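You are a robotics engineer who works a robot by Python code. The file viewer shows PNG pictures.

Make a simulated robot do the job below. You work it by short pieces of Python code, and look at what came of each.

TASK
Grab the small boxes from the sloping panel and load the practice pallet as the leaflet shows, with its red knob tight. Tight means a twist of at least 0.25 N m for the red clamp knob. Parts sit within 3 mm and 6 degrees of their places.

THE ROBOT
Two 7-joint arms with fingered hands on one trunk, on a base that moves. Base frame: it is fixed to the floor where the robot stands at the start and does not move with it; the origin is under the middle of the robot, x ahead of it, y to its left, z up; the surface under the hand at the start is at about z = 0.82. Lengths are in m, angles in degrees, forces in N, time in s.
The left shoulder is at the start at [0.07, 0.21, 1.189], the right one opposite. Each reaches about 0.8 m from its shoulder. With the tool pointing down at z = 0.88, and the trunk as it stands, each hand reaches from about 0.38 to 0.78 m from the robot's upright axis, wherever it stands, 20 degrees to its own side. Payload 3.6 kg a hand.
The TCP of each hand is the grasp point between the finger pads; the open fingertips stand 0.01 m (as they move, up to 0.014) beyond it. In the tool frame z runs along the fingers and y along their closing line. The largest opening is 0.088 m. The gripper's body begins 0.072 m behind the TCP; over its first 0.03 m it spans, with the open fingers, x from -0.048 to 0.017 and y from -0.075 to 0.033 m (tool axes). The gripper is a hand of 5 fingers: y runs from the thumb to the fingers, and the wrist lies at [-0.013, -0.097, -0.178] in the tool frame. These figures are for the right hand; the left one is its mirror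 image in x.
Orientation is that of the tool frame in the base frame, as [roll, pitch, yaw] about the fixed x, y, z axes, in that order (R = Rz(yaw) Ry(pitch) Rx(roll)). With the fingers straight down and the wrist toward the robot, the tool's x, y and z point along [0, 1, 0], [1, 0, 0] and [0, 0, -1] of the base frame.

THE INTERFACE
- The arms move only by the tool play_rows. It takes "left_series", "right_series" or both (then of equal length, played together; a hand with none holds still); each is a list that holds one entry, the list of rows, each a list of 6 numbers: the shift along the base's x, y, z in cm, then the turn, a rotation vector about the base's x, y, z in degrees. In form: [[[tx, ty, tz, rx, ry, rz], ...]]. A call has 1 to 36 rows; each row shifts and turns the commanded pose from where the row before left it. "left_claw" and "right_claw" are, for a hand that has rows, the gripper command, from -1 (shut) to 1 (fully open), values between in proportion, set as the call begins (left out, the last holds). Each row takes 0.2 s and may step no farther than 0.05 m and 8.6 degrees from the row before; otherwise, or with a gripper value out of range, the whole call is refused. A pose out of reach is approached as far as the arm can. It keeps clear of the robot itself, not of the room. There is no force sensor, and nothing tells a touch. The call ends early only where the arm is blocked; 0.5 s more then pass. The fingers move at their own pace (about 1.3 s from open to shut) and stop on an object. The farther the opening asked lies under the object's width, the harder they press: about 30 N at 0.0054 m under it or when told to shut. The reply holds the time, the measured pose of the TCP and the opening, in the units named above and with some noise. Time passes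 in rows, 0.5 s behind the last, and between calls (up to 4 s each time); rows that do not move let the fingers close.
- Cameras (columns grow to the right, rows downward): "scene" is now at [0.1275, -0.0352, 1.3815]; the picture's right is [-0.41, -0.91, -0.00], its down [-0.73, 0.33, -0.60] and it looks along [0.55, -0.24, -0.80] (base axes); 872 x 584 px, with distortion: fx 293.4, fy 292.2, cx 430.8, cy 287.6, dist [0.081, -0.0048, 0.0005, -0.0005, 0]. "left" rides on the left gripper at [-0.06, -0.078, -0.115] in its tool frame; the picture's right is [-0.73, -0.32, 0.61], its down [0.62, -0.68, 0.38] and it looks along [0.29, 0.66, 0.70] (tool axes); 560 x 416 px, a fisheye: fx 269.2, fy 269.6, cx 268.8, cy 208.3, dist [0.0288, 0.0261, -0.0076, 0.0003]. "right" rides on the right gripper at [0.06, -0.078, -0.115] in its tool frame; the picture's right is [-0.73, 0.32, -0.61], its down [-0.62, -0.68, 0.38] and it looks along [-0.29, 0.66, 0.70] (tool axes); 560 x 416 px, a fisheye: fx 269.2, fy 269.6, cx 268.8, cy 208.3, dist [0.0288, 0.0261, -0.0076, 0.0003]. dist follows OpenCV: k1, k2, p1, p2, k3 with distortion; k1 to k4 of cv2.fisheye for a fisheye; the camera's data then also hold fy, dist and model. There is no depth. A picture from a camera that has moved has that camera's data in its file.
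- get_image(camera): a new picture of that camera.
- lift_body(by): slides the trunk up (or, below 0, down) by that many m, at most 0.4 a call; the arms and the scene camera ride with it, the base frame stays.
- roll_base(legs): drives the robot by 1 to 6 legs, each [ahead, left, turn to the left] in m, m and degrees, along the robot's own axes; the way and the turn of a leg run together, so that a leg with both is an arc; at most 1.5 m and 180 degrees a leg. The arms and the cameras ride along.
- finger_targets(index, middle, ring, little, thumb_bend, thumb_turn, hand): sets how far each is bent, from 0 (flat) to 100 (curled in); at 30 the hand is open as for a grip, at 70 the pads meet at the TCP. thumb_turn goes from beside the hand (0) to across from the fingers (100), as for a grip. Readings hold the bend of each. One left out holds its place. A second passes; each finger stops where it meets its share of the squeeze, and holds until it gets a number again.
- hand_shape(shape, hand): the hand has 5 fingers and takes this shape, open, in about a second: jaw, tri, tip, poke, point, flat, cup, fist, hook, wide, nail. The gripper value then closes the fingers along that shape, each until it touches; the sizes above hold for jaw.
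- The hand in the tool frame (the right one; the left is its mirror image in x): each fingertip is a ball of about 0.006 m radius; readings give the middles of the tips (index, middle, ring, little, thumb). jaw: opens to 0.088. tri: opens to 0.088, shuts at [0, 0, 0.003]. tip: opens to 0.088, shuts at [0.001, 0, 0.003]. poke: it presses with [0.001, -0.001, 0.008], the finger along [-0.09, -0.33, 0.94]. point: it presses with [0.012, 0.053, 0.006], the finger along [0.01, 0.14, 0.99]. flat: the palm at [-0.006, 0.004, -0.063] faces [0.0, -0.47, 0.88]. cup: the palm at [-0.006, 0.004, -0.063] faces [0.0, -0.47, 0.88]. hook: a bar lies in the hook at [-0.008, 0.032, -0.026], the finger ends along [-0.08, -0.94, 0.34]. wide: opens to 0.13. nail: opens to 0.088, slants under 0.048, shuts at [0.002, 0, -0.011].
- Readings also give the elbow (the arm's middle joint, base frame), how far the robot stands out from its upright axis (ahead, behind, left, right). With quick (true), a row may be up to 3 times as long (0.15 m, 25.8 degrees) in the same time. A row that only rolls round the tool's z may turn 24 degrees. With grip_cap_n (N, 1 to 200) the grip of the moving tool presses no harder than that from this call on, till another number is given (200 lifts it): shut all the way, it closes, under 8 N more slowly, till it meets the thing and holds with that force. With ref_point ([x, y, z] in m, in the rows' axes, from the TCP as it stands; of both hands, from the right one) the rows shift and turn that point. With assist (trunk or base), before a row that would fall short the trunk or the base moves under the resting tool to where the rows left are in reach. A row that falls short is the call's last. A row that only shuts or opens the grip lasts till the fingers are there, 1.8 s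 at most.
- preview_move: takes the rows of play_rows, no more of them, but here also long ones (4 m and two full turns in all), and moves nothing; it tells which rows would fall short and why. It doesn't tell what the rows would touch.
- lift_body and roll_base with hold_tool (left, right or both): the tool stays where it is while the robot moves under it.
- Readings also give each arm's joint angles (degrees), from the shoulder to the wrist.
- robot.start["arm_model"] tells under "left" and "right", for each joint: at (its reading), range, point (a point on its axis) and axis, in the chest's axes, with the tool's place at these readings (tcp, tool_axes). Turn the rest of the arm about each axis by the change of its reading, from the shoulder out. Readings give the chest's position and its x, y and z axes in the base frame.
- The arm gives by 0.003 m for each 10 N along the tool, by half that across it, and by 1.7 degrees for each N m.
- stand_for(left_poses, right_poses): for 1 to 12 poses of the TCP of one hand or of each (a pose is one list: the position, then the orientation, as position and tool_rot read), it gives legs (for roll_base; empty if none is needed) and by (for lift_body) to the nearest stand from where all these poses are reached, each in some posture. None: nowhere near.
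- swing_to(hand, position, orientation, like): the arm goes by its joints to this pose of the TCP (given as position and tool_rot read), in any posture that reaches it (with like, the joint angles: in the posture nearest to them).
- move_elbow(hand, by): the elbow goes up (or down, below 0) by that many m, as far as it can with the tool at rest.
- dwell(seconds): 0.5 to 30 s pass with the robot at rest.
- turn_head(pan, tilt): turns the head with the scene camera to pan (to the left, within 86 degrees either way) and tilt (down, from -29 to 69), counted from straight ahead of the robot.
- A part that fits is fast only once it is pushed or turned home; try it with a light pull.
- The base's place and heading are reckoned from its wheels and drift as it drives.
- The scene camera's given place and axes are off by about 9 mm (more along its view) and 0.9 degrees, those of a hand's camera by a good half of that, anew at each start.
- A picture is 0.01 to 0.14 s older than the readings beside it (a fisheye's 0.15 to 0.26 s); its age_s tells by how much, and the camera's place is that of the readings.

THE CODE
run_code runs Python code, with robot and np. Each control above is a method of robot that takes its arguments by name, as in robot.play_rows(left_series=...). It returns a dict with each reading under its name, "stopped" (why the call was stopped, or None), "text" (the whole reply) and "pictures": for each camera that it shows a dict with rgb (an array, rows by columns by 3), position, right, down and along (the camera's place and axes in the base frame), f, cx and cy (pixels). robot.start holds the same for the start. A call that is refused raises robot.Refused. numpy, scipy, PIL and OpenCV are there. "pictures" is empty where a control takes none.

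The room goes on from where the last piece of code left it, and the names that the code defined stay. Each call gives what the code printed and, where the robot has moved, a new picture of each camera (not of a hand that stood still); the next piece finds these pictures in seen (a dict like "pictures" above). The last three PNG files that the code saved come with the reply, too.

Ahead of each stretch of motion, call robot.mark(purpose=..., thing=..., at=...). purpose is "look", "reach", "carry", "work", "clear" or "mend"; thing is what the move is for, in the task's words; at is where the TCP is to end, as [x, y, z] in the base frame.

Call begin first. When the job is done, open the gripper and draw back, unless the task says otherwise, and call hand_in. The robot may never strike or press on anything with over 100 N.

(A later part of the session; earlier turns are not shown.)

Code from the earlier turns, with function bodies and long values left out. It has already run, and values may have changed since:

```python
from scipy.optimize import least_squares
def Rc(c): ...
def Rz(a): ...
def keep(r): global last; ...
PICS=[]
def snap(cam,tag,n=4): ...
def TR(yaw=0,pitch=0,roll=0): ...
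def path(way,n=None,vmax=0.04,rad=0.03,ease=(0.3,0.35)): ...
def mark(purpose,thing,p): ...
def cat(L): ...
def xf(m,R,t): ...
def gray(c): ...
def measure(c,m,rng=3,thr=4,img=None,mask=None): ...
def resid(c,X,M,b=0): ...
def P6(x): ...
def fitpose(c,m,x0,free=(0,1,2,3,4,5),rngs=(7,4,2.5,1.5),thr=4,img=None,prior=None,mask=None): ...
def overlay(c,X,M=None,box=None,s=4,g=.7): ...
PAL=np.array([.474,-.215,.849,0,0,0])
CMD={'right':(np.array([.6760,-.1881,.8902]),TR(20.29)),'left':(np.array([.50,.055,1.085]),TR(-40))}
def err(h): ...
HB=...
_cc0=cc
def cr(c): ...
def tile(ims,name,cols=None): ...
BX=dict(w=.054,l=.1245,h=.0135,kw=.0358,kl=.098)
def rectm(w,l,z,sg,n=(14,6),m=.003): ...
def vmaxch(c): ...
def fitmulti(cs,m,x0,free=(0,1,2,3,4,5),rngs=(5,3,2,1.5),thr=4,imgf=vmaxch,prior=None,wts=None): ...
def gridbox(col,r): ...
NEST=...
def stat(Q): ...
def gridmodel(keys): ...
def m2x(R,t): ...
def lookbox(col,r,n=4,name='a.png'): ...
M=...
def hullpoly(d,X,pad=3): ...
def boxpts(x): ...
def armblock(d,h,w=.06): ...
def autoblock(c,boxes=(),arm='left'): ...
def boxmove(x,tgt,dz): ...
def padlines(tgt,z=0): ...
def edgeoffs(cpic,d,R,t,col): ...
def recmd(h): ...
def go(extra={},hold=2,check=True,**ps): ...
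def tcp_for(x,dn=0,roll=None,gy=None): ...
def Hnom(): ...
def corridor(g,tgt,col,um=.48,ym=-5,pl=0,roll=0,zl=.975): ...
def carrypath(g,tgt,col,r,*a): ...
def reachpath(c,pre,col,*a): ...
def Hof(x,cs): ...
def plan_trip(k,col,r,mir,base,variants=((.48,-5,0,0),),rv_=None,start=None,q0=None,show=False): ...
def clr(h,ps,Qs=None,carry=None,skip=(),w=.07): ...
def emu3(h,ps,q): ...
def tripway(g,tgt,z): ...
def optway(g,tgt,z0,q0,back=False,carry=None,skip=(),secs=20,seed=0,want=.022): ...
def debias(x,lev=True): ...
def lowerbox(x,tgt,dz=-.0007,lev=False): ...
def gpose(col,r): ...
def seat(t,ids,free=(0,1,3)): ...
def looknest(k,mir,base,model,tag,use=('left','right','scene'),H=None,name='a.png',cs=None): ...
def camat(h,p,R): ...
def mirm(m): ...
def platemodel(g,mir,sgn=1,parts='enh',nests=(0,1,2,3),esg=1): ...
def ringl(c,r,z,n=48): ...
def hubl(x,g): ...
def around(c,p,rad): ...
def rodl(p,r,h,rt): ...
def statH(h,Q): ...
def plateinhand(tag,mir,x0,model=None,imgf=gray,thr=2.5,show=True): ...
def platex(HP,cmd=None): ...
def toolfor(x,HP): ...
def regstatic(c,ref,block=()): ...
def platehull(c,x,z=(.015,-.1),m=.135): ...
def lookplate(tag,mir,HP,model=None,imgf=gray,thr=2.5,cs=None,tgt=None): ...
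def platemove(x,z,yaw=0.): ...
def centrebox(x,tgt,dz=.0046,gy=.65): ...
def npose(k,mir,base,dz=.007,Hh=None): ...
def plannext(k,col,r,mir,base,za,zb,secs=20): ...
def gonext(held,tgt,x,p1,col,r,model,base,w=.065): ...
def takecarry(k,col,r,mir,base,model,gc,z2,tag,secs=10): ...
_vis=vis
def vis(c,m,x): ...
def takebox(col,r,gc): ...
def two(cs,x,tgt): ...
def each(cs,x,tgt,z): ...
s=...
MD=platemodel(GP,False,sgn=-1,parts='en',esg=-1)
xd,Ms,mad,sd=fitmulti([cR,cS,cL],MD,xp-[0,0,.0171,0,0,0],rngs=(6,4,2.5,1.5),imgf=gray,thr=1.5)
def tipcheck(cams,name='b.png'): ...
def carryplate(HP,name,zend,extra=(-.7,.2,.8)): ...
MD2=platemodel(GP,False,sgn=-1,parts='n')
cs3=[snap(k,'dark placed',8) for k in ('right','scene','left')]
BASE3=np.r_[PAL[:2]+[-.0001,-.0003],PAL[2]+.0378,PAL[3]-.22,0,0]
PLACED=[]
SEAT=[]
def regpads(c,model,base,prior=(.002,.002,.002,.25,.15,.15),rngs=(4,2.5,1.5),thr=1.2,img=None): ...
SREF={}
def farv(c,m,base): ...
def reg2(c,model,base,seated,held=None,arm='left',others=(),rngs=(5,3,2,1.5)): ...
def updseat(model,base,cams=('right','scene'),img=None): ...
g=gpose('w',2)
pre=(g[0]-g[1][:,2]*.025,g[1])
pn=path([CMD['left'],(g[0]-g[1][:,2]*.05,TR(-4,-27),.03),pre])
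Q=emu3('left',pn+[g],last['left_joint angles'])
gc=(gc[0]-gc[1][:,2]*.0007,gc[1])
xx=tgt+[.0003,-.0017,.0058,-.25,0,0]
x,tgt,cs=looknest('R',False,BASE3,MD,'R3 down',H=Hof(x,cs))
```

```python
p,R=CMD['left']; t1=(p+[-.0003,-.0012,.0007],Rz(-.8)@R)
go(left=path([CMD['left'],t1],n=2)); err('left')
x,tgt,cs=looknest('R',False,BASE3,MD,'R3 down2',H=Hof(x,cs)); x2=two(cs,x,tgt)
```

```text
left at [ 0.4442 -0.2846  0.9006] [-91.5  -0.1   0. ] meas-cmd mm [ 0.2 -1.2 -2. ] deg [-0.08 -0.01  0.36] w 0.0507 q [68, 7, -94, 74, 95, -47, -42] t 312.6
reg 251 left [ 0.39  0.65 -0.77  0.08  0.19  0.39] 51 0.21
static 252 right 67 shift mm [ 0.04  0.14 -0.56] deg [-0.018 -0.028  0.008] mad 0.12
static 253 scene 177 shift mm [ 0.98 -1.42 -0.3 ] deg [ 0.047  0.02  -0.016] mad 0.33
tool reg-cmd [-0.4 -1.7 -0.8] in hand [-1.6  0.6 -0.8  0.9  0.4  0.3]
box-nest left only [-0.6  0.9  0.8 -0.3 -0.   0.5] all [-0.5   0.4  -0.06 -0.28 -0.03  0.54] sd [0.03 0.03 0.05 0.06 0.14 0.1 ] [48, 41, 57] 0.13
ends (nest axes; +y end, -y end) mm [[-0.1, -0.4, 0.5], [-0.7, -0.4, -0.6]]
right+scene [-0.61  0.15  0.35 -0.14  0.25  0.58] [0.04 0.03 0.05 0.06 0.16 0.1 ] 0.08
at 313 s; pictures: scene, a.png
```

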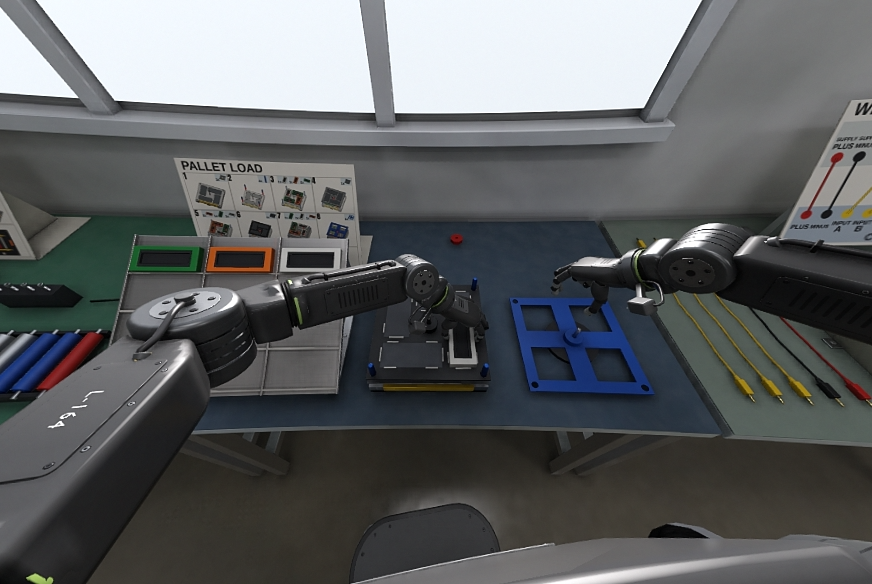

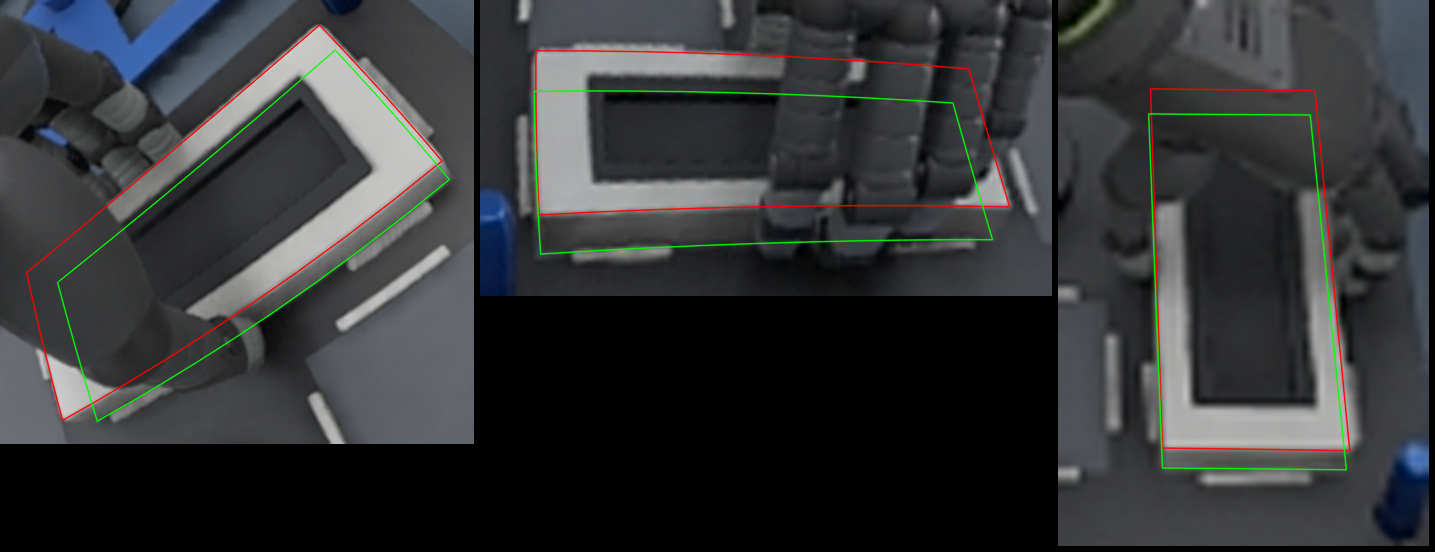

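```python
p1,z2,ok=plannext('F','o',3,False,BASE3,[.54,.09,1.06,-8,-24,0,.48,-.10,1.03,-40,-8,5,.965,0],[.53,.10,1.06,0,-20,0,.45,-.05,1.02,0,3,0,.965,4],secs=22)
if ok: c,y,gc=gonext('w',tgt,x,p1,'o',3,MD,BASE3)
```

```text
rows 18 len 0.543 clear mm [26, 26, 31, 28, 28, 41, 42, 66, 45, 40, 23, 23, 24, 26, 27, 25, 23, 21, 21] 
  q6max -23 q2max 62 margin 30(j2) travel 356 max step 12.0 [ 51.  58. -64.  86.  29. -23.  47.] J 8.32
  z [0.557, 0.116, 1.03, -14.77, -27.348, 5.502, 0.504, -0.073, 1.002, -53.008, -16.231, -0.131, 0.955, -1.967] 295 (True, 'every row is in reach')
  rows 16 len 0.492 clear mm [-4, 4, 23, 24, 30, 33, 35, 35, 34, 37, 40, 45, 30, 25, 14, 15, 15] 
  q6max -23 q2max 62 margin 4(j6) travel 313 max step 11.0 [  75.   20. -110.  112.   28.  -76.   99.] J 9.03
  z [0.541, 0.097, 1.042, -1.386, -9.89, -0.69, 0.513, -0.04, 1.039, -1.006, 5.626, -0.924, 0.955, 7.0] 333 (False, 'left hand would fall short: row 6, 7, 8, 9, 10, 11, 12, 13, 14 (row 6: joint 2 at its end (1 is at the shoulder); short by 0.017 m and 2.0 degrees; no clear pos')
TRIP (True, 'every row is in reach')
left at [0.5672 0.1943 1.02  ] [ -0.2 -28.    0.1] meas-cmd mm [-1.5  0.2 -1.3] deg [0.05 0.08 0.  ] w 0.0655 q [51, 63, -62, 93, 29, -26, 49] t 318.3
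grid [-0.1  0.8 -1.9 -0.1 -0.1 -0.1] 103 0.14 box-grid [-0.1  0.1  0.   0.2 -0.  -0. ] 26 0.09
to go (tool axes) mm [-0.6  0.  27.3] deg [-0.24 -0.12 -0.13]
static 255 right 67 shift mm [-0.07  1.01 -0.31] deg [-0.042 -0.013  0.029] mad 0.13
static 256 scene 194 shift mm [0.11 0.27 0.46] deg [-0.013 -0.013  0.008] mad 0.13
  box 0 [-0.32 -0.13 -0.35 -0.28 -0.91  0.03] [81, 84] 0.09
at 318 s; pictures: scene, left, a.png
```

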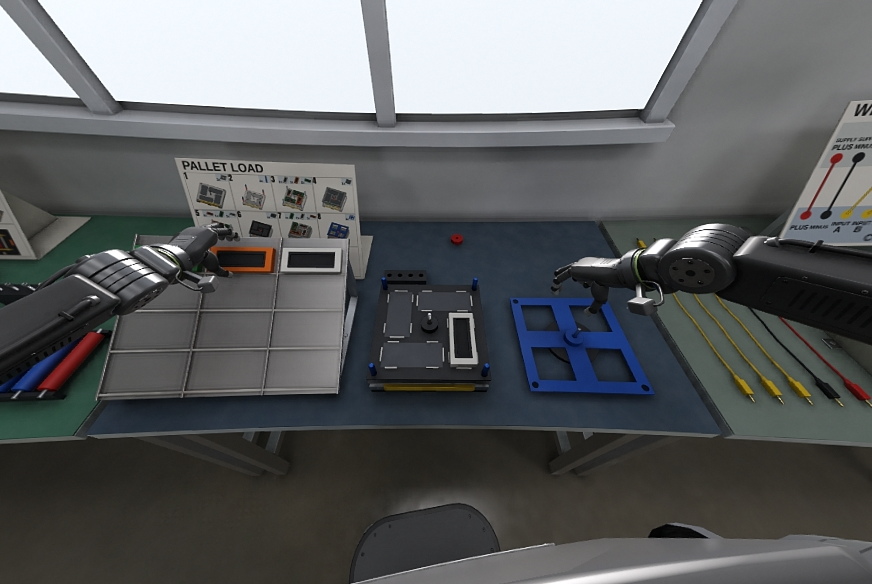

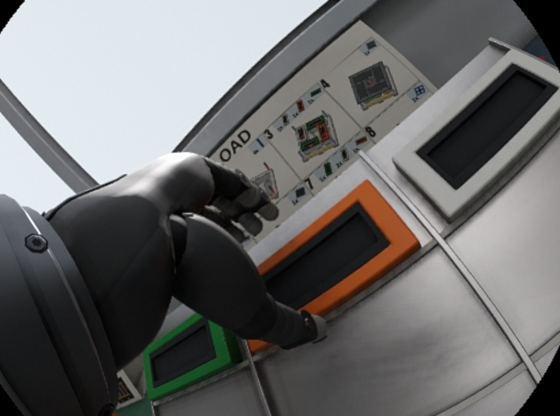

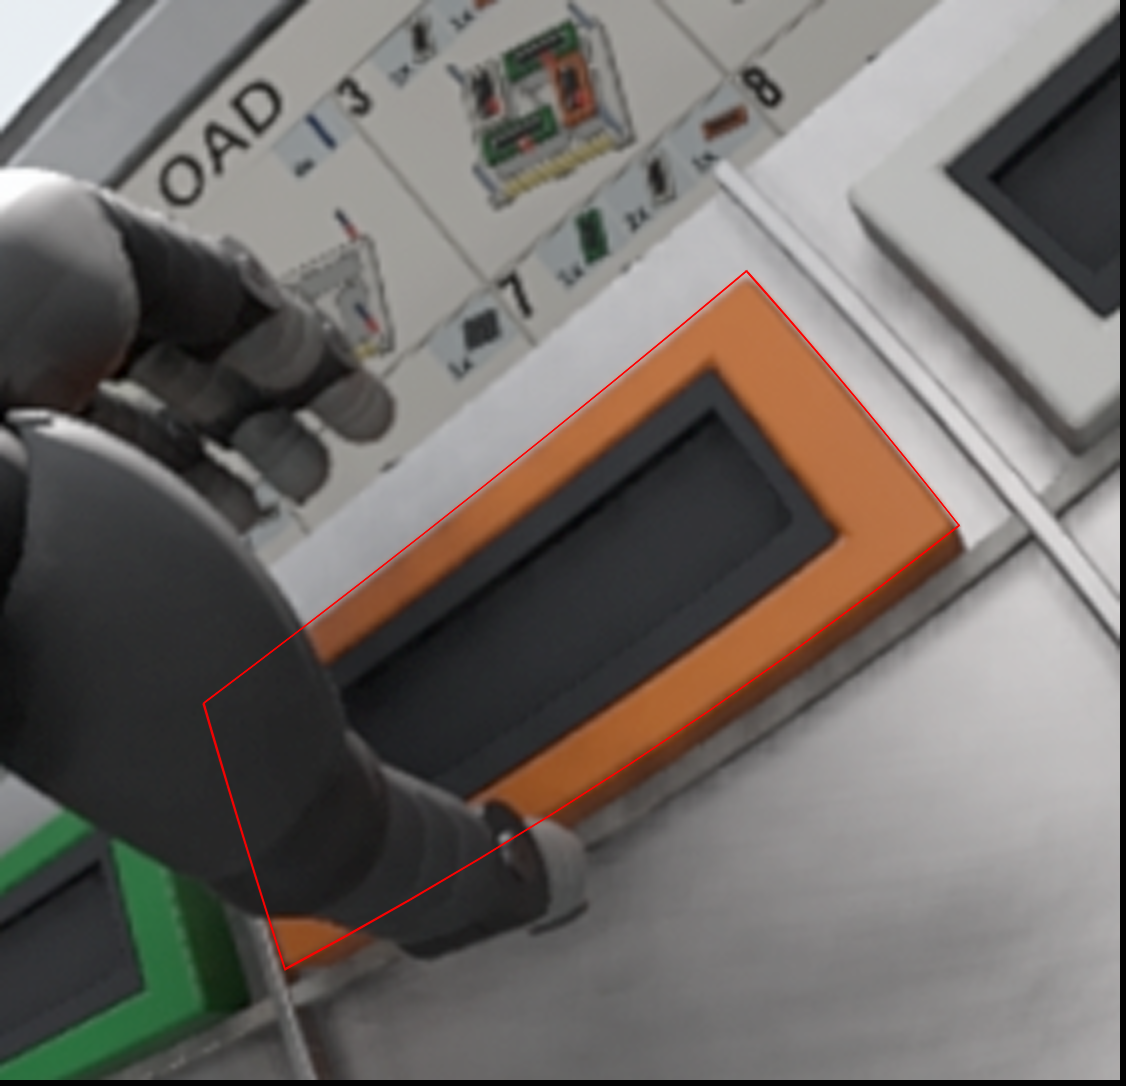

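```python
gc=(gc[0]-gc[1][:,2]*.001,gc[1])
x,tgt,cs=takecarry('F','o',3,False,BASE3,MD,gc,z2,'F3 above',secs=12)
```

```text
left at [0.5808 0.1915 0.9964] [ -0.3 -28.1   0.1] meas-cmd mm [-0.3 -2.  -1.7] deg [ 0.22  0.24 -0.15] w 0.052 q [50, 59, -62, 88, 27, -23, 49] t 321.3
in hand (box axes) mm/deg [-0.18  1.74 -0.2  -0.04 -0.04 -0.8 ] sd [0.34 0.04 0.56 0.1  0.44 0.16] 47 0.1
  rows 16 len 0.49 clear mm [-5, 3, 22, 23, 30, 33, 33, 32, 30, 33, 37, 42, 30, 25, 15, 16, 16] 
  q6max -23 q2max 62 margin 4(j6) travel 318 max step 11.0 [  75.   20. -110.  112.   28.  -76.  100.] J 9.65
  z [0.538, 0.093, 1.042, -0.338, -8.399, -0.81, 0.51, -0.037, 1.033, -1.942, 6.985, -0.211, 0.955, 6.165] 117 (True, 'every row is in reach')
  clear mm: load-postFL 15@11, load-boxes 23@0, hand-stud 27@12, hand-boxes 30@5, load-stud 30@9 n 13
left at [ 0.4057 -0.1755  0.9055] [-1.3  0.3  0.2] meas-cmd mm [-1.5 -0.1 -2.6] deg [0.17 0.31 0.06] w 0.0494 q [85, 16, -120, 113, 32, -71, 110] t 326.3
reg 258 left [ 0.81  0.48 -1.64 -0.52  0.79  0.08] 103 0.2
static 259 right 66 shift mm [ 0.17  0.13 -0.54] deg [-0.005  0.001  0.007] mad 0.12
static 260 scene 169 shift mm [ 1.45 -1.44 -1.27] deg [ 0.054  0.095 -0.006] mad 0.26
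tool reg-cmd [-2.9 -1.2 -2.1] in hand [-2.3  1.2  0.7  1.4  0.9  1.1]
box-nest left only [-4.  -1.7  4.7  0.3 -0.3 -0.1] all [-4.64 -1.69  5.72  1.09  0.43  1.13] sd [0.05 0.06 0.07 0.09 0.19 0.15] [46, 32, 0] 0.14
ends (nest axes; +y end, -y end) mm [[-5.8, -1.5, 6.8], [-3.7, -1.4, 4.6]]
at 326 s; pictures: scene, left, a.png
```

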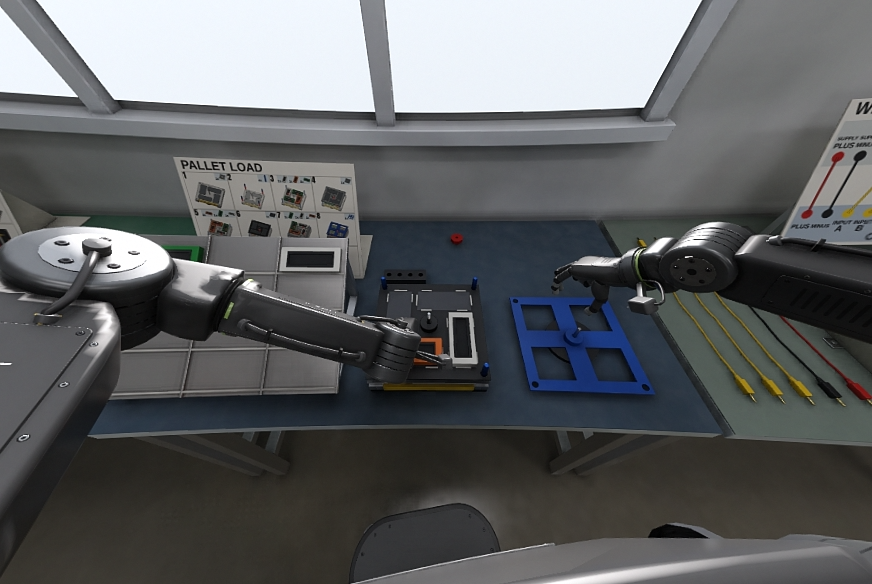

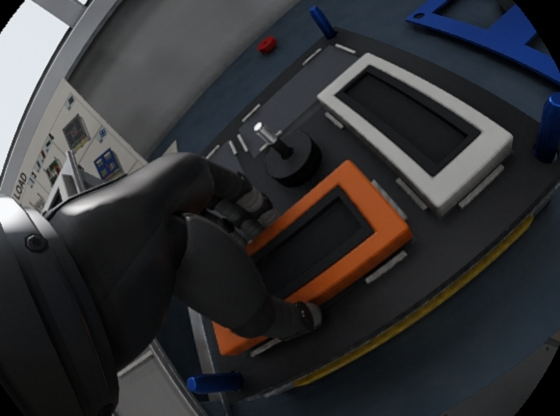

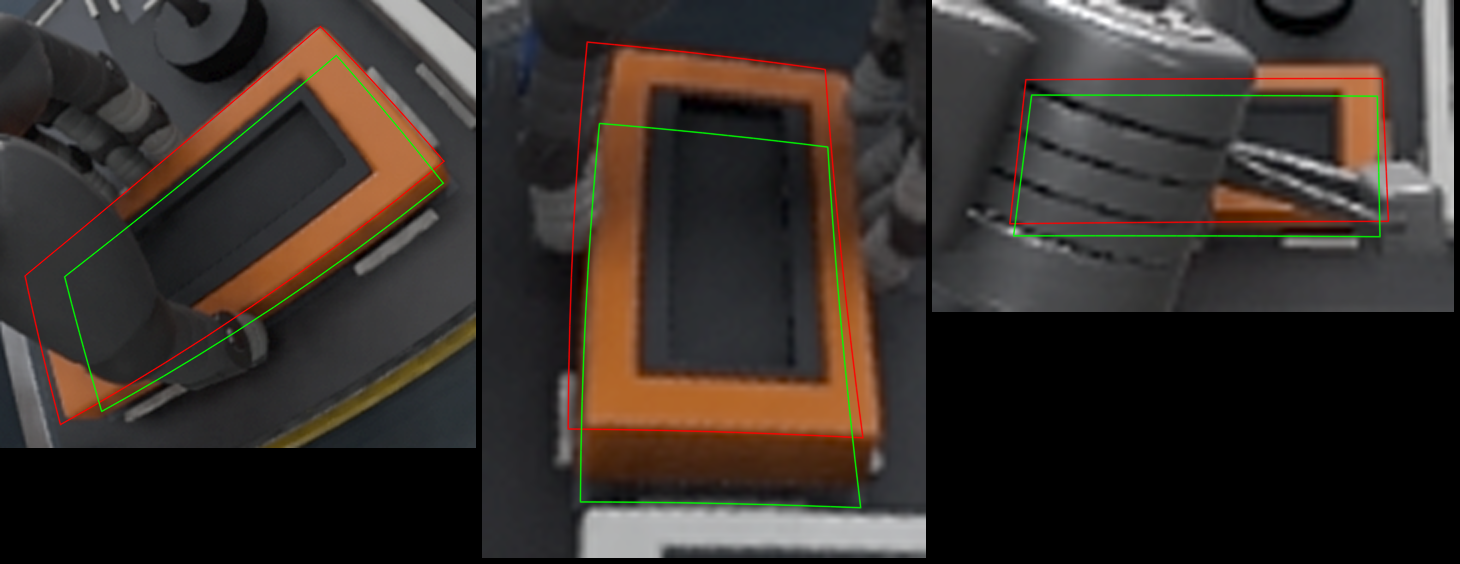

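```python
RB=dict(wi=.0285,t=.003,h=.003,s0=.026,s1=.056,li=.0643,e=.02)
def ribboxes(g):
    L=[]
    for k,(a,b,yaw) in NEST[False].items():
        R=Rz(yaw); c=np.array([a,b,0])
        for s in (1,-1):
            for s2 in (1,-1): L.append((R,c+R@np.array([s*(g['wi']+g['t']/2),s2*(g['s0']+g['s1'])/2,g['h']/2]),np.array([g['t'],g['s1']-g['s0'],g['h']])/2))
            L.append((R,c+R@np.array([0,s*(g['li']+g['t']/2),g['h']/2]),np.array([2*g['e'],g['t'],g['h']])/2))
    return L
def ribmodel(o,g,sel=None):
    L=[]; pick=[]
    for n,(R,c,hs) in enumerate(ribboxes(g)):
        q=R.T@(o-c)
        for i in range(3):
            j,k=[a for a in range(3) if a!=i]
            if i==2: continue
            for sj in (1,-1):
                for sk in (1,-1):
                    key=(n,i,sj,sk)
                    if (key in sel) if sel is not None else ((q[j]*sj>hs[j])!=(q[k]*sk>hs[k])):
                        m=np.zeros(3); m[j]=sj*hs[j]; m[k]=sk*hs[k]; t=np.eye(3)[i]; lng=hs[i]>.005
                        X=m+np.outer(np.linspace(-1,1,5)*(hs[i]-.003) if lng else [0.],t); nn=-m/np.linalg.norm(m)
                        L.append((X@R.T+c,np.tile(R@t,(len(X),1)),np.tile(R@nn,(len(X),1)))); pick.append(key)
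    return cat(L),set(pick)
c=[k for k in PICS if k['tag']=='hub2 pre'][0]; c['block']=HB['right']; regpads(c,MD2,xd); d=cr(c); R,t=P6(xd); o=R.T@(d['position']-t)
keys=list(RB); z=np.array([RB[k] for k in keys])
for rg in (4,3,2,1.5):
    g=dict(zip(keys,z)); m,sel=ribmodel(o,g); M=measure(d,xf(m,R,t),rg,6,gray(c))
    f=lambda w:resid(d,ribmodel(o,dict(zip(keys,w*1e-3)),sel)[0][0]@R.T+t,M)
    s=least_squares(f,z*1e3,loss='cauchy',f_scale=.4); z=s.x*1e-3
RB=dict(zip(keys,z)); print({k:round(v*1e3,2) for k,v in RB.items()},M['ok'].sum(),1.48*np.median(np.abs(s.fun)))
tile([overlay(d,xf(ribmodel(o,RB)[0],R,t)[0],M,box=(0,110,400,416),s=4,g=.6)],'a.png')
```

```text
reg 214 right [-0.47  0.11  0.11  0.09 -0.13 -0.17] 73 0.2
Traceback (most recent call last):
  File "code178", line 30, in <module>
    s=least_squares(f,z*1e3,loss='cauchy',f_scale=.4); z=s.x*1e-3
  File "code178", line 29, in <lambda>
    f=lambda w:resid(d,ribmodel(o,dict(zip(keys,w*1e-3)),sel)[0][0]@R.T+t,M)
               ~~~~~^^^^^^^^^^^^^^^^^^^^^^^^^^^^^^^^^^^^^^^^^^^^^^^^^^^^^^^^
  File "code17", line 61, in resid
    def resid(c,X,M,b=0): return (np.sum((proj(c,X[M['ok']])-M['m'][M['ok']])*M['n'][M['ok']],1)-b)
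                                                 ~^^^^^^^^^
IndexError: boolean index did not match indexed array along axis 0; size of axis is 160 but size of corresponding boolean axis is 288
at 326 s; pictures: none, as the robot has not moved
```

```python
RB=dict(wi=.0285,t=.003,h=.003,s0=.026,s1=.056,li=.0643,e=.02)
def ribmodel(o,g,sel=None):
    L=[]; pick=[]
    for n,(R,c,hs) in enumerate(ribboxes(g)):
        q=R.T@(o-c); la=0 if n%3==2 else 1
        for i in range(2):
            j,k=1-i,2
            for sj in (1,-1):
                for sk in (1,-1):
                    key=(n,i,sj,sk)
                    if (key in sel) if sel is not None else ((q[j]*sj>hs[j])!=(q[k]*sk>hs[k])):
                        m=np.zeros(3); m[j]=sj*hs[j]; m[k]=sk*hs[k]; t=np.eye(3)[i]
                        X=m+np.outer(np.linspace(-1,1,5)*(hs[i]-.003) if i==la else [0.],t); nn=np.zeros(3); nn[j]=-sj; nn[k]=-sk; nn/=2**.5
                        L.append((X@R.T+c,np.tile(R@t,(len(X),1)),np.tile(R@nn,(len(X),1)))); pick.append(key)
    return cat(L),set(pick)
keys=list(RB); z=np.array([RB[k] for k in keys]); z0=z.copy()
for rg in (4,3,2,1.5):
    g=dict(zip(keys,z)); m,sel=ribmodel(o,g); M=measure(d,xf(m,R,t),rg,6,gray(c))
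    f=lambda w:np.r_[resid(d,ribmodel(o,dict(zip(keys,w*1e-3)),sel)[0][0]@R.T+t,M),(w-z0*1e3)*.3]
    s=least_squares(f,z*1e3,loss='cauchy',f_scale=.4); z=s.x*1e-3
RB=dict(zip(keys,z)); print({k:round(v*1e3,2) for k,v in RB.items()},M['ok'].sum(),1.48*np.median(np.abs(s.fun)))
tile([overlay(d,xf(ribmodel(o,RB)[0],R,t)[0],M,box=(0,110,400,416),s=4,g=.6)],'a.png')
```

```text
{'wi': np.float64(28.83), 't': np.float64(1.93), 'h': np.float64(3.33), 's0': np.float64(26.0), 's1': np.float64(54.53), 'li': np.float64(64.96), 'e': np.float64(15.5)} 164 0.5756421774510679
at 326 s; pictures: a.png
```

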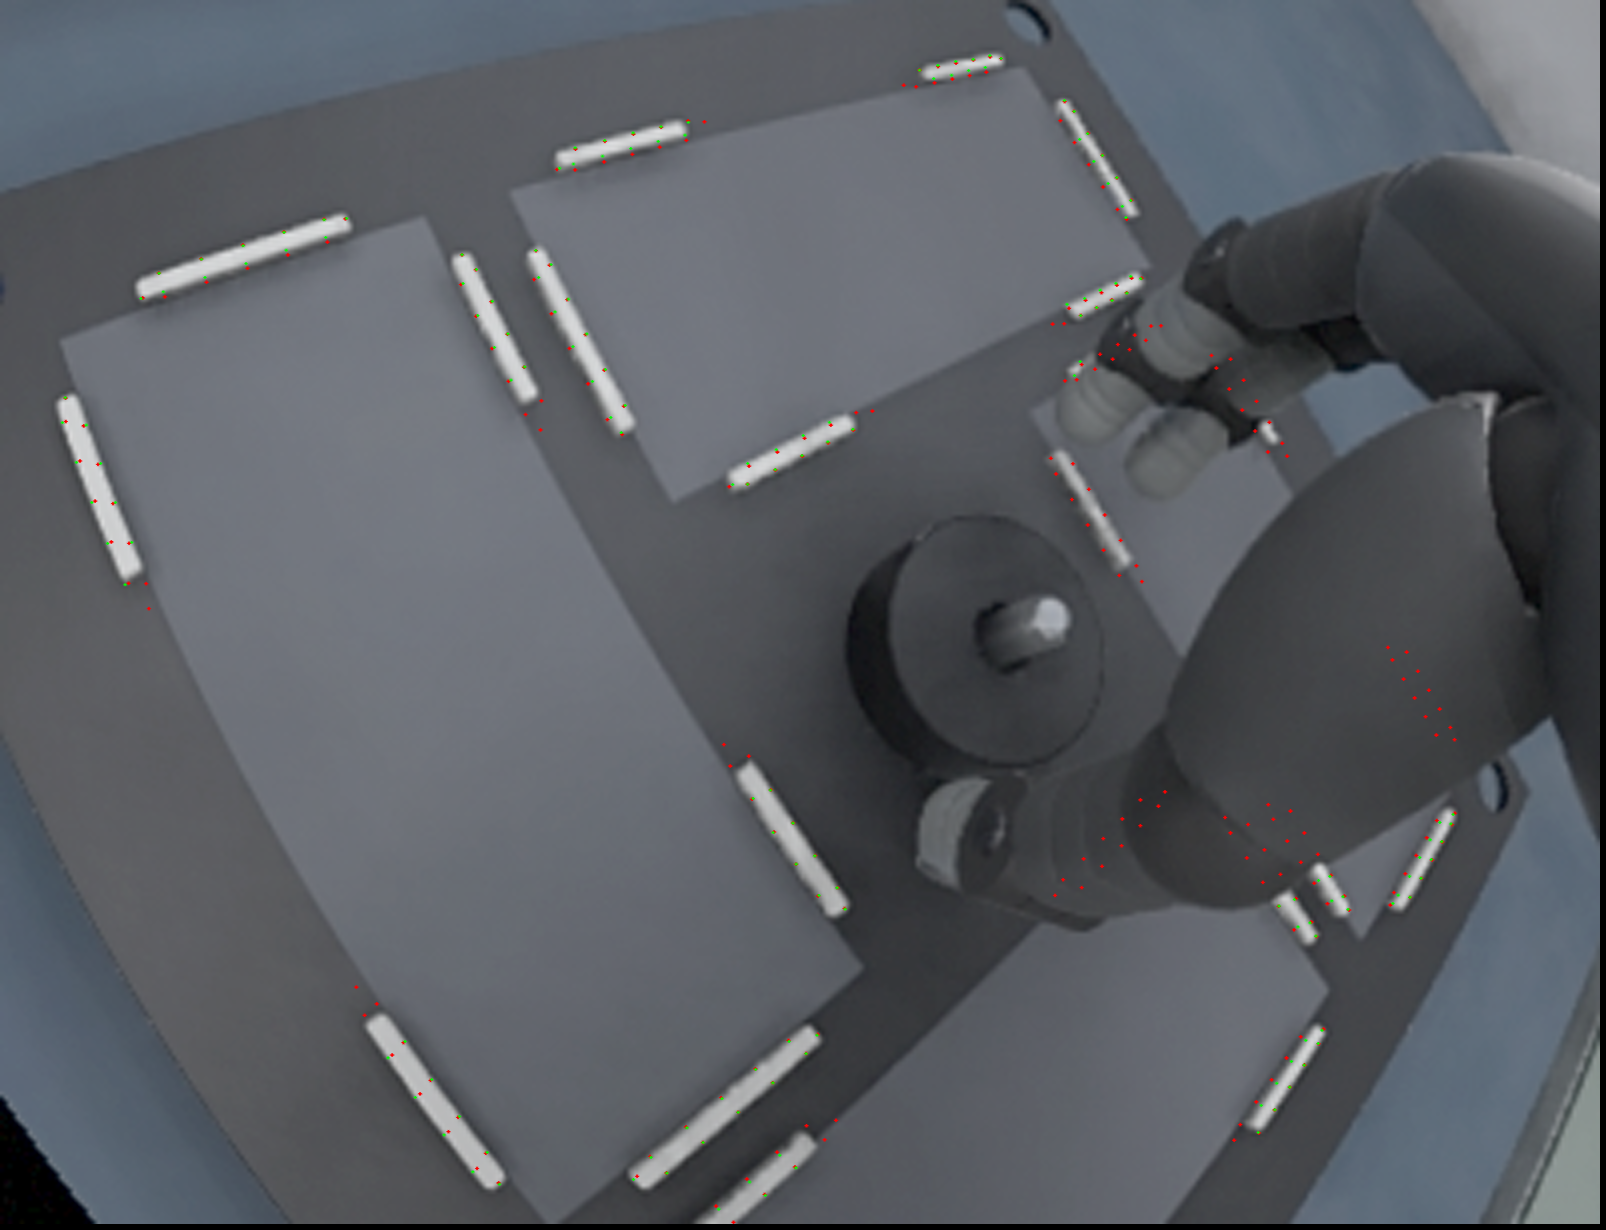

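```python
RB=dict(wc=.0298,r=.0014,zc=.002,s0=.0305,s1=.0548,lc=.0659,e=.0155)
def ribmodel(o,g):
    L=[]
    for k,(a,b,yaw) in NEST[False].items():
        R=Rz(yaw); c=np.array([a,b,g['zc']]); S=[]
        for s in (1,-1):
            S+=[([s*g['wc'],s2*g['s0'],0],[s*g['wc'],s2*g['s1'],0]) for s2 in (1,-1)]+[([-g['e'],s*g['lc'],0],[g['e'],s*g['lc'],0])]
        for p,q in S:
            p=c+R@np.array(p); q=c+R@np.array(q); t=(q-p)/np.linalg.norm(q-p); X=np.linspace(p+t*.003,q-t*.003,4); n=np.cross(t,o-X); n/=np.linalg.norm(n,axis=1)[:,None]
            for sg in (1,-1): L.append((X+sg*g['r']*n,np.tile(t,(4,1)),-sg*n))
            L.append((np.array([p,q]),n[[0,-1]],np.array([t,-t])))
    return cat(L)
keys=list(RB); z=np.array([RB[k] for k in keys]); z0=z.copy()
for rg in (3,2,1.5):
    m=ribmodel(o,dict(zip(keys,z))); M=measure(d,xf(m,R,t),rg,6,gray(c))
    f=lambda w:np.r_[resid(d,ribmodel(o,dict(zip(keys,w*1e-3)))[0]@R.T+t,M),(w-z0*1e3)*.2]
    s=least_squares(f,z*1e3,loss='cauchy',f_scale=.3); z=s.x*1e-3
RB=dict(zip(keys,z)); print({k:round(float(v)*1e3,2) for k,v in RB.items()},M['ok'].sum(),1.48*np.median(np.abs(s.fun)))
def ribsfor(c,base): Rb,tb=P6(base); return ribmodel(Rb.T@(_cc0(c)['position']-tb),RB)
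_reg2s=reg2
def reg2(c,model,base,seated,held=None,arm='left',others=(),rngs=(5,3,2,1.5)):
    if c['cam'] in SREF: return _reg2s(c,model,base,seated,held,arm)
    hb=[] if held is None else [held]; autoblock(c,list(seated)+hb,arm); L=[_vis(c,cat([MD2,ribsfor(c,base)]),base)]; Rb,tb=P6(base)
    for s in seated:
        autoblock(c,hb,arm); R,t=P6(s); L.append(_vis(c,xf(rectm(BX['kw'],BX['kl'],0,1,n=(12,5)),Rb.T@R,Rb.T@(t-tb)),base))
    autoblock(c,hb,arm); regpads(c,cat(L),base,rngs=rngs,img=vmaxch(c),thr=1.5); c['block']=c['block0']; c['regm']=cat(L)
x,tgt,cs=looknest('F',False,BASE3,MD,'F3 above',H=(Hnom()[0],Hnom()[1]+Hnom()[0]@[0,.0017,0]),cs=cs)
c=cs[0]; tile([overlay(cr(c),xf(c['regm'],*P6(BASE3))[0],c['regM'],box=(180,20,540,400),s=3,g=.6)],'b.png')
```

```text
{'wc': 29.79, 'r': 1.31, 'zc': 2.57, 's0': 30.07, 's1': 54.96, 'lc': 65.78, 'e': 15.95} 158 0.2549241989535492
reg 258 left [-1.16  0.01 -2.46 -0.05 -0.26 -0.  ] 152 0.27
static 259 right 66 shift mm [ 0.17  0.13 -0.54] deg [-0.005  0.001  0.007] mad 0.12
static 260 scene 169 shift mm [ 1.45 -1.44 -1.27] deg [ 0.054  0.095 -0.006] mad 0.26
tool reg-cmd [-0.3 -0.1  0.2] in hand [-0.4  1.4 -2.5  0.8 -1.1  0. ]
box-nest left only [-1.4 -0.6  7.  -0.2  0.9  0. ] all [-0.09 -0.47  4.78 -0.02 -0.49  0.21] sd [0.02 0.03 0.03 0.02 0.15 0.04] [48, 84, 1] 0.08
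ends (nest axes; +y end, -y end) mm [[0.0, -0.4, 5.0], [0.0, -0.4, 4.6]]
at 326 s; pictures: a.png, b.png
```

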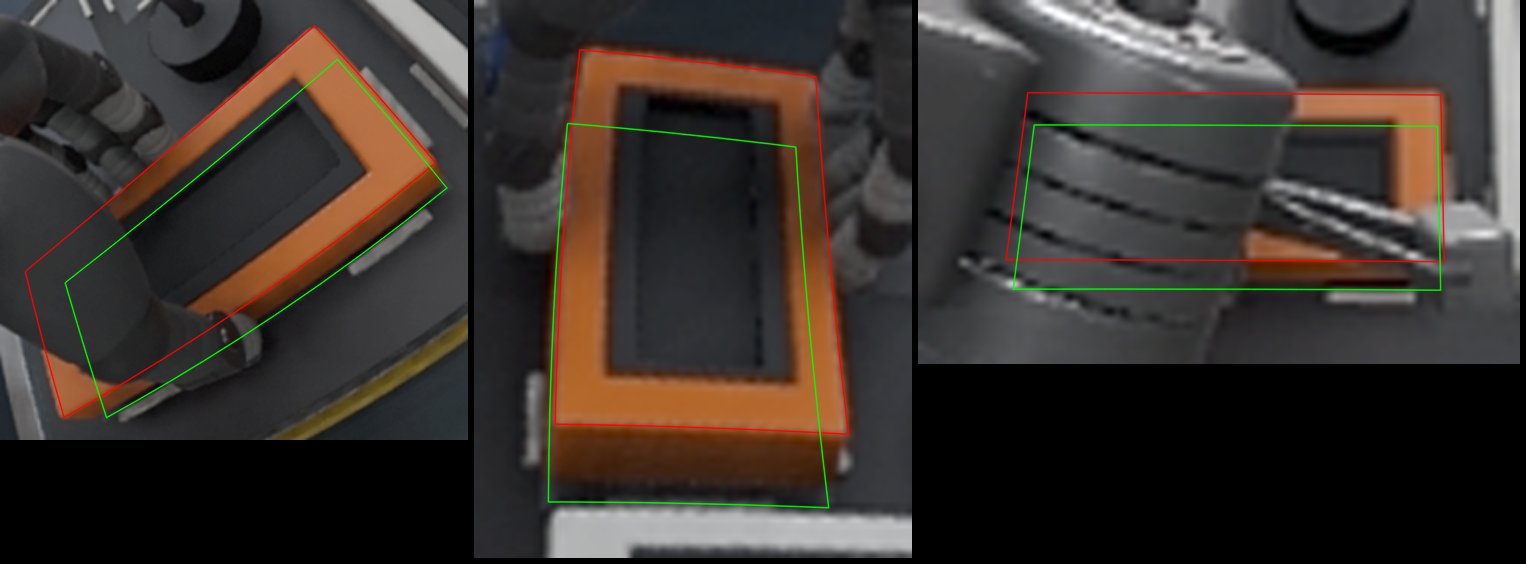

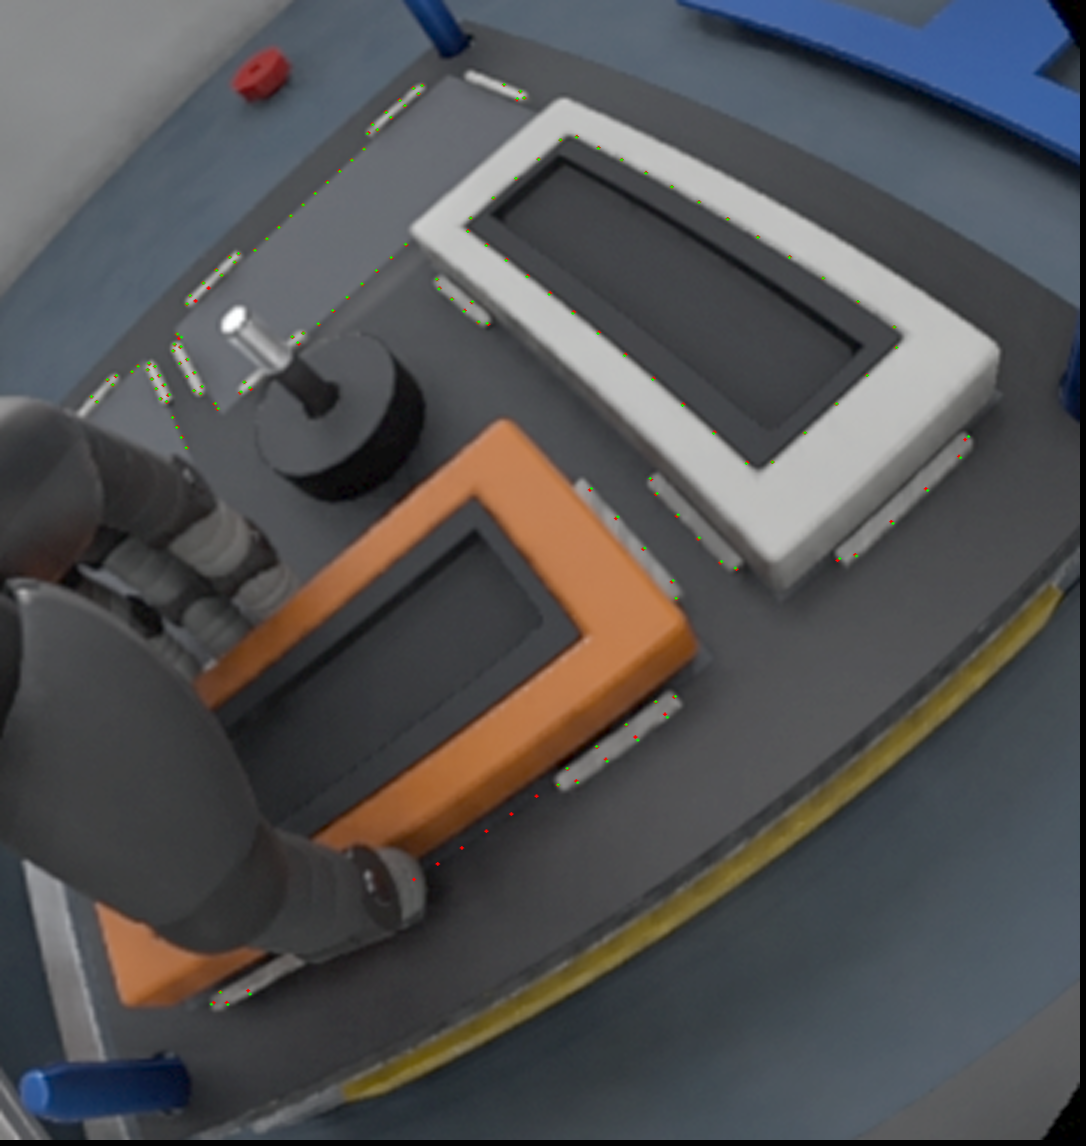

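```python
xx=x.copy(); xx[1]-=.0001
lowerbox(xx,tgt,-.0007)
x,tgt,cs=looknest('F',False,BASE3,MD,'F3 down',H=Hof(x,cs))
```

```text
move [ 0.1  0.4 -5.5] [-1.3  0.  -0. ]
left at [ 0.406  -0.1747  0.9014] [-1.2  0.2  0.1] meas-cmd mm [-1.4  0.3 -1.2] deg [0.1  0.2  0.07] w 0.0505 q [84, 15, -121, 112, 32, -71, 110] t 327.9
reg 261 left [-1.41  0.45 -1.2  -0.19 -0.27 -0.18] 144 0.24
static 262 right 66 shift mm [ 0.24 -0.   -0.61] deg [0.012 0.012 0.013] mad 0.13
static 263 scene 160 shift mm [ 1.36 -1.5  -1.37] deg [ 0.054  0.083 -0.004] mad 0.26
tool reg-cmd [-0.  -0.4  0.5] in hand [-0.4  1.5 -1.9  0.6 -0.  -0.1]
box-nest left only [ 0.5 -0.5 -0.3  0.  -0.7  0. ] all [ 0.33 -0.26  0.19 -0.02  0.43  0.2 ] sd [0.04 0.06 0.06 0.05 0.3  0.07] [48, 84, 4] 0.15
ends (nest axes; +y end, -y end) mm [[0.2, -0.2, 0.4], [0.2, -0.2, -0.0]]
at 328 s; pictures: scene, left, a.png
```

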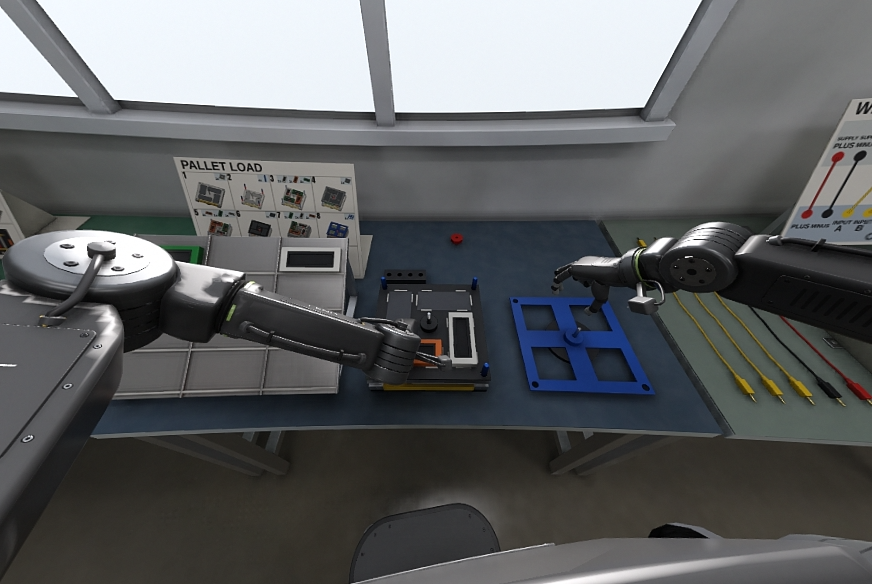

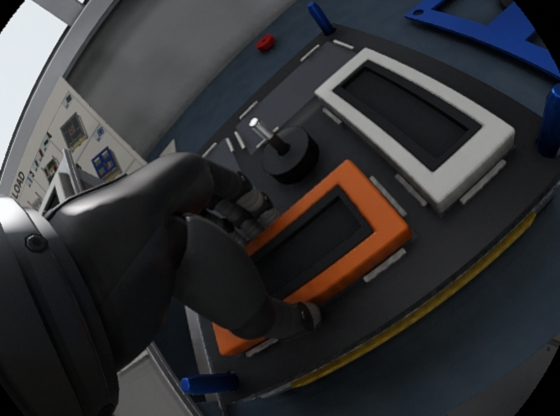

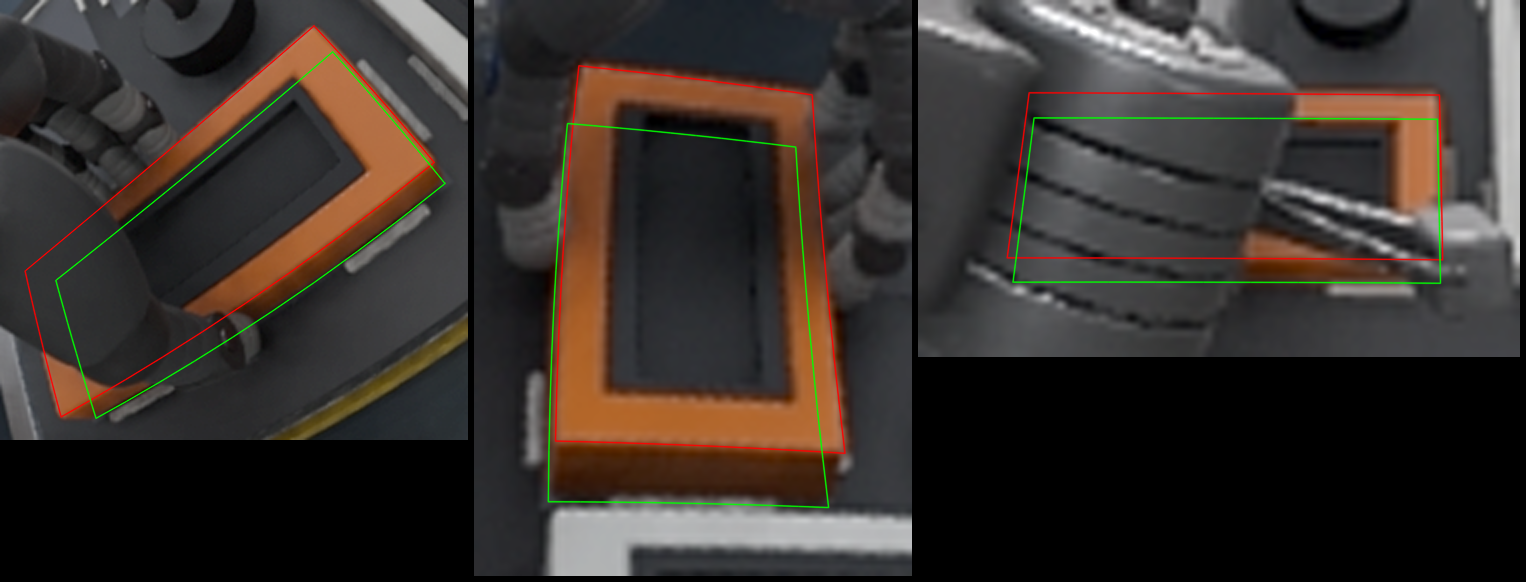

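```python
p1,z2,ok=plannext('L','g',3,False,BASE3,[.56,.22,1.06,-3,-25,0,.48,-.03,1.02,0,0,0,.965,6],[.54,.20,1.06,-15,-25,0,.50,-.03,1.03,-55,-15,0,.965,0],secs=22)
if ok: c,y,gc=gonext('o',tgt,x,p1,'g',3,MD,BASE3)
```

```text
rows 19 len 0.599 clear mm [27, 27, 30, 40, 43, 41, 29, 30, 33, 31, 32, 38, 49, 52, 47, 40, 33, 26, 22, 21] 
  q6max 12 q2max 64 margin 9(j6) travel 329 max step 8.0 [  86.   57. -120.   56.   30.   12.   72.] J 7.6
  z [0.56, 0.231, 1.055, 2.524, -23.878, 1.26, 0.455, -0.021, 0.986, 0.0, -1.751, -1.02, 0.956, 0.179] 189 (True, 'every row is in reach')
  rows 21 len 0.594 clear mm [-4, 3, 19, 27, 29, 31, 34, 36, 39, 40, 33, 35, 34, 26, 24, 33, 40, 38, 22, 14, 14, 14] 
  q6max 43 q2max 64 margin 4(j3) travel 296 max step 8.0 [  93.    5. -142.   58.   -3.   43.   82.] J 11.25
  z [0.554, 0.164, 1.058, -30.248, -37.416, -5.626, 0.49, -0.046, 1.042, -65.36, -29.877, 1.685, 0.959, -8.525] 205 (False, "left hand would fall short: row 11, 12, 13, 14, 15, 16, 17, 18, 19, 20, 21 (row 11: the arm would meet the robot's body; short by 0.016 m and 2.0 degrees; no cl")
TRIP (True, 'every row is in reach')
left at [0.569  0.3406 1.0185] [ -0.1 -28.1   0.2] meas-cmd mm [-0.3  1.2 -2.8] deg [0.2  0.04 0.24] w 0.0653 q [92, 62, -123, 64, 32, 9, 70] t 333.9
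grid [-1.2  0.4  0.5  0.5 -0.1  0.1] 24 0.1 box-grid [-0.   0.   0.   0.1 -0.   0. ] 24 0.1
to go (tool axes) mm [-0.2 -1.3 22.4] deg [-0.1   0.08 -0.34]
static 265 right 66 shift mm [-0.13  1.27 -0.17] deg [-0.053 -0.013  0.014] mad 0.15
static 266 scene 211 shift mm [-0.55  0.64  1.44] deg [-0.023 -0.084  0.013] mad 0.16
  box 0 [-0.34 -0.04 -0.39 -0.46 -0.49  0.32] [81, 84] 0.11
  box 1 [ 0.13  0.78 -0.85 -0.53  0.62 -0.27] [84, 84] 0.1
at 334 s; pictures: scene, left, a.png
```

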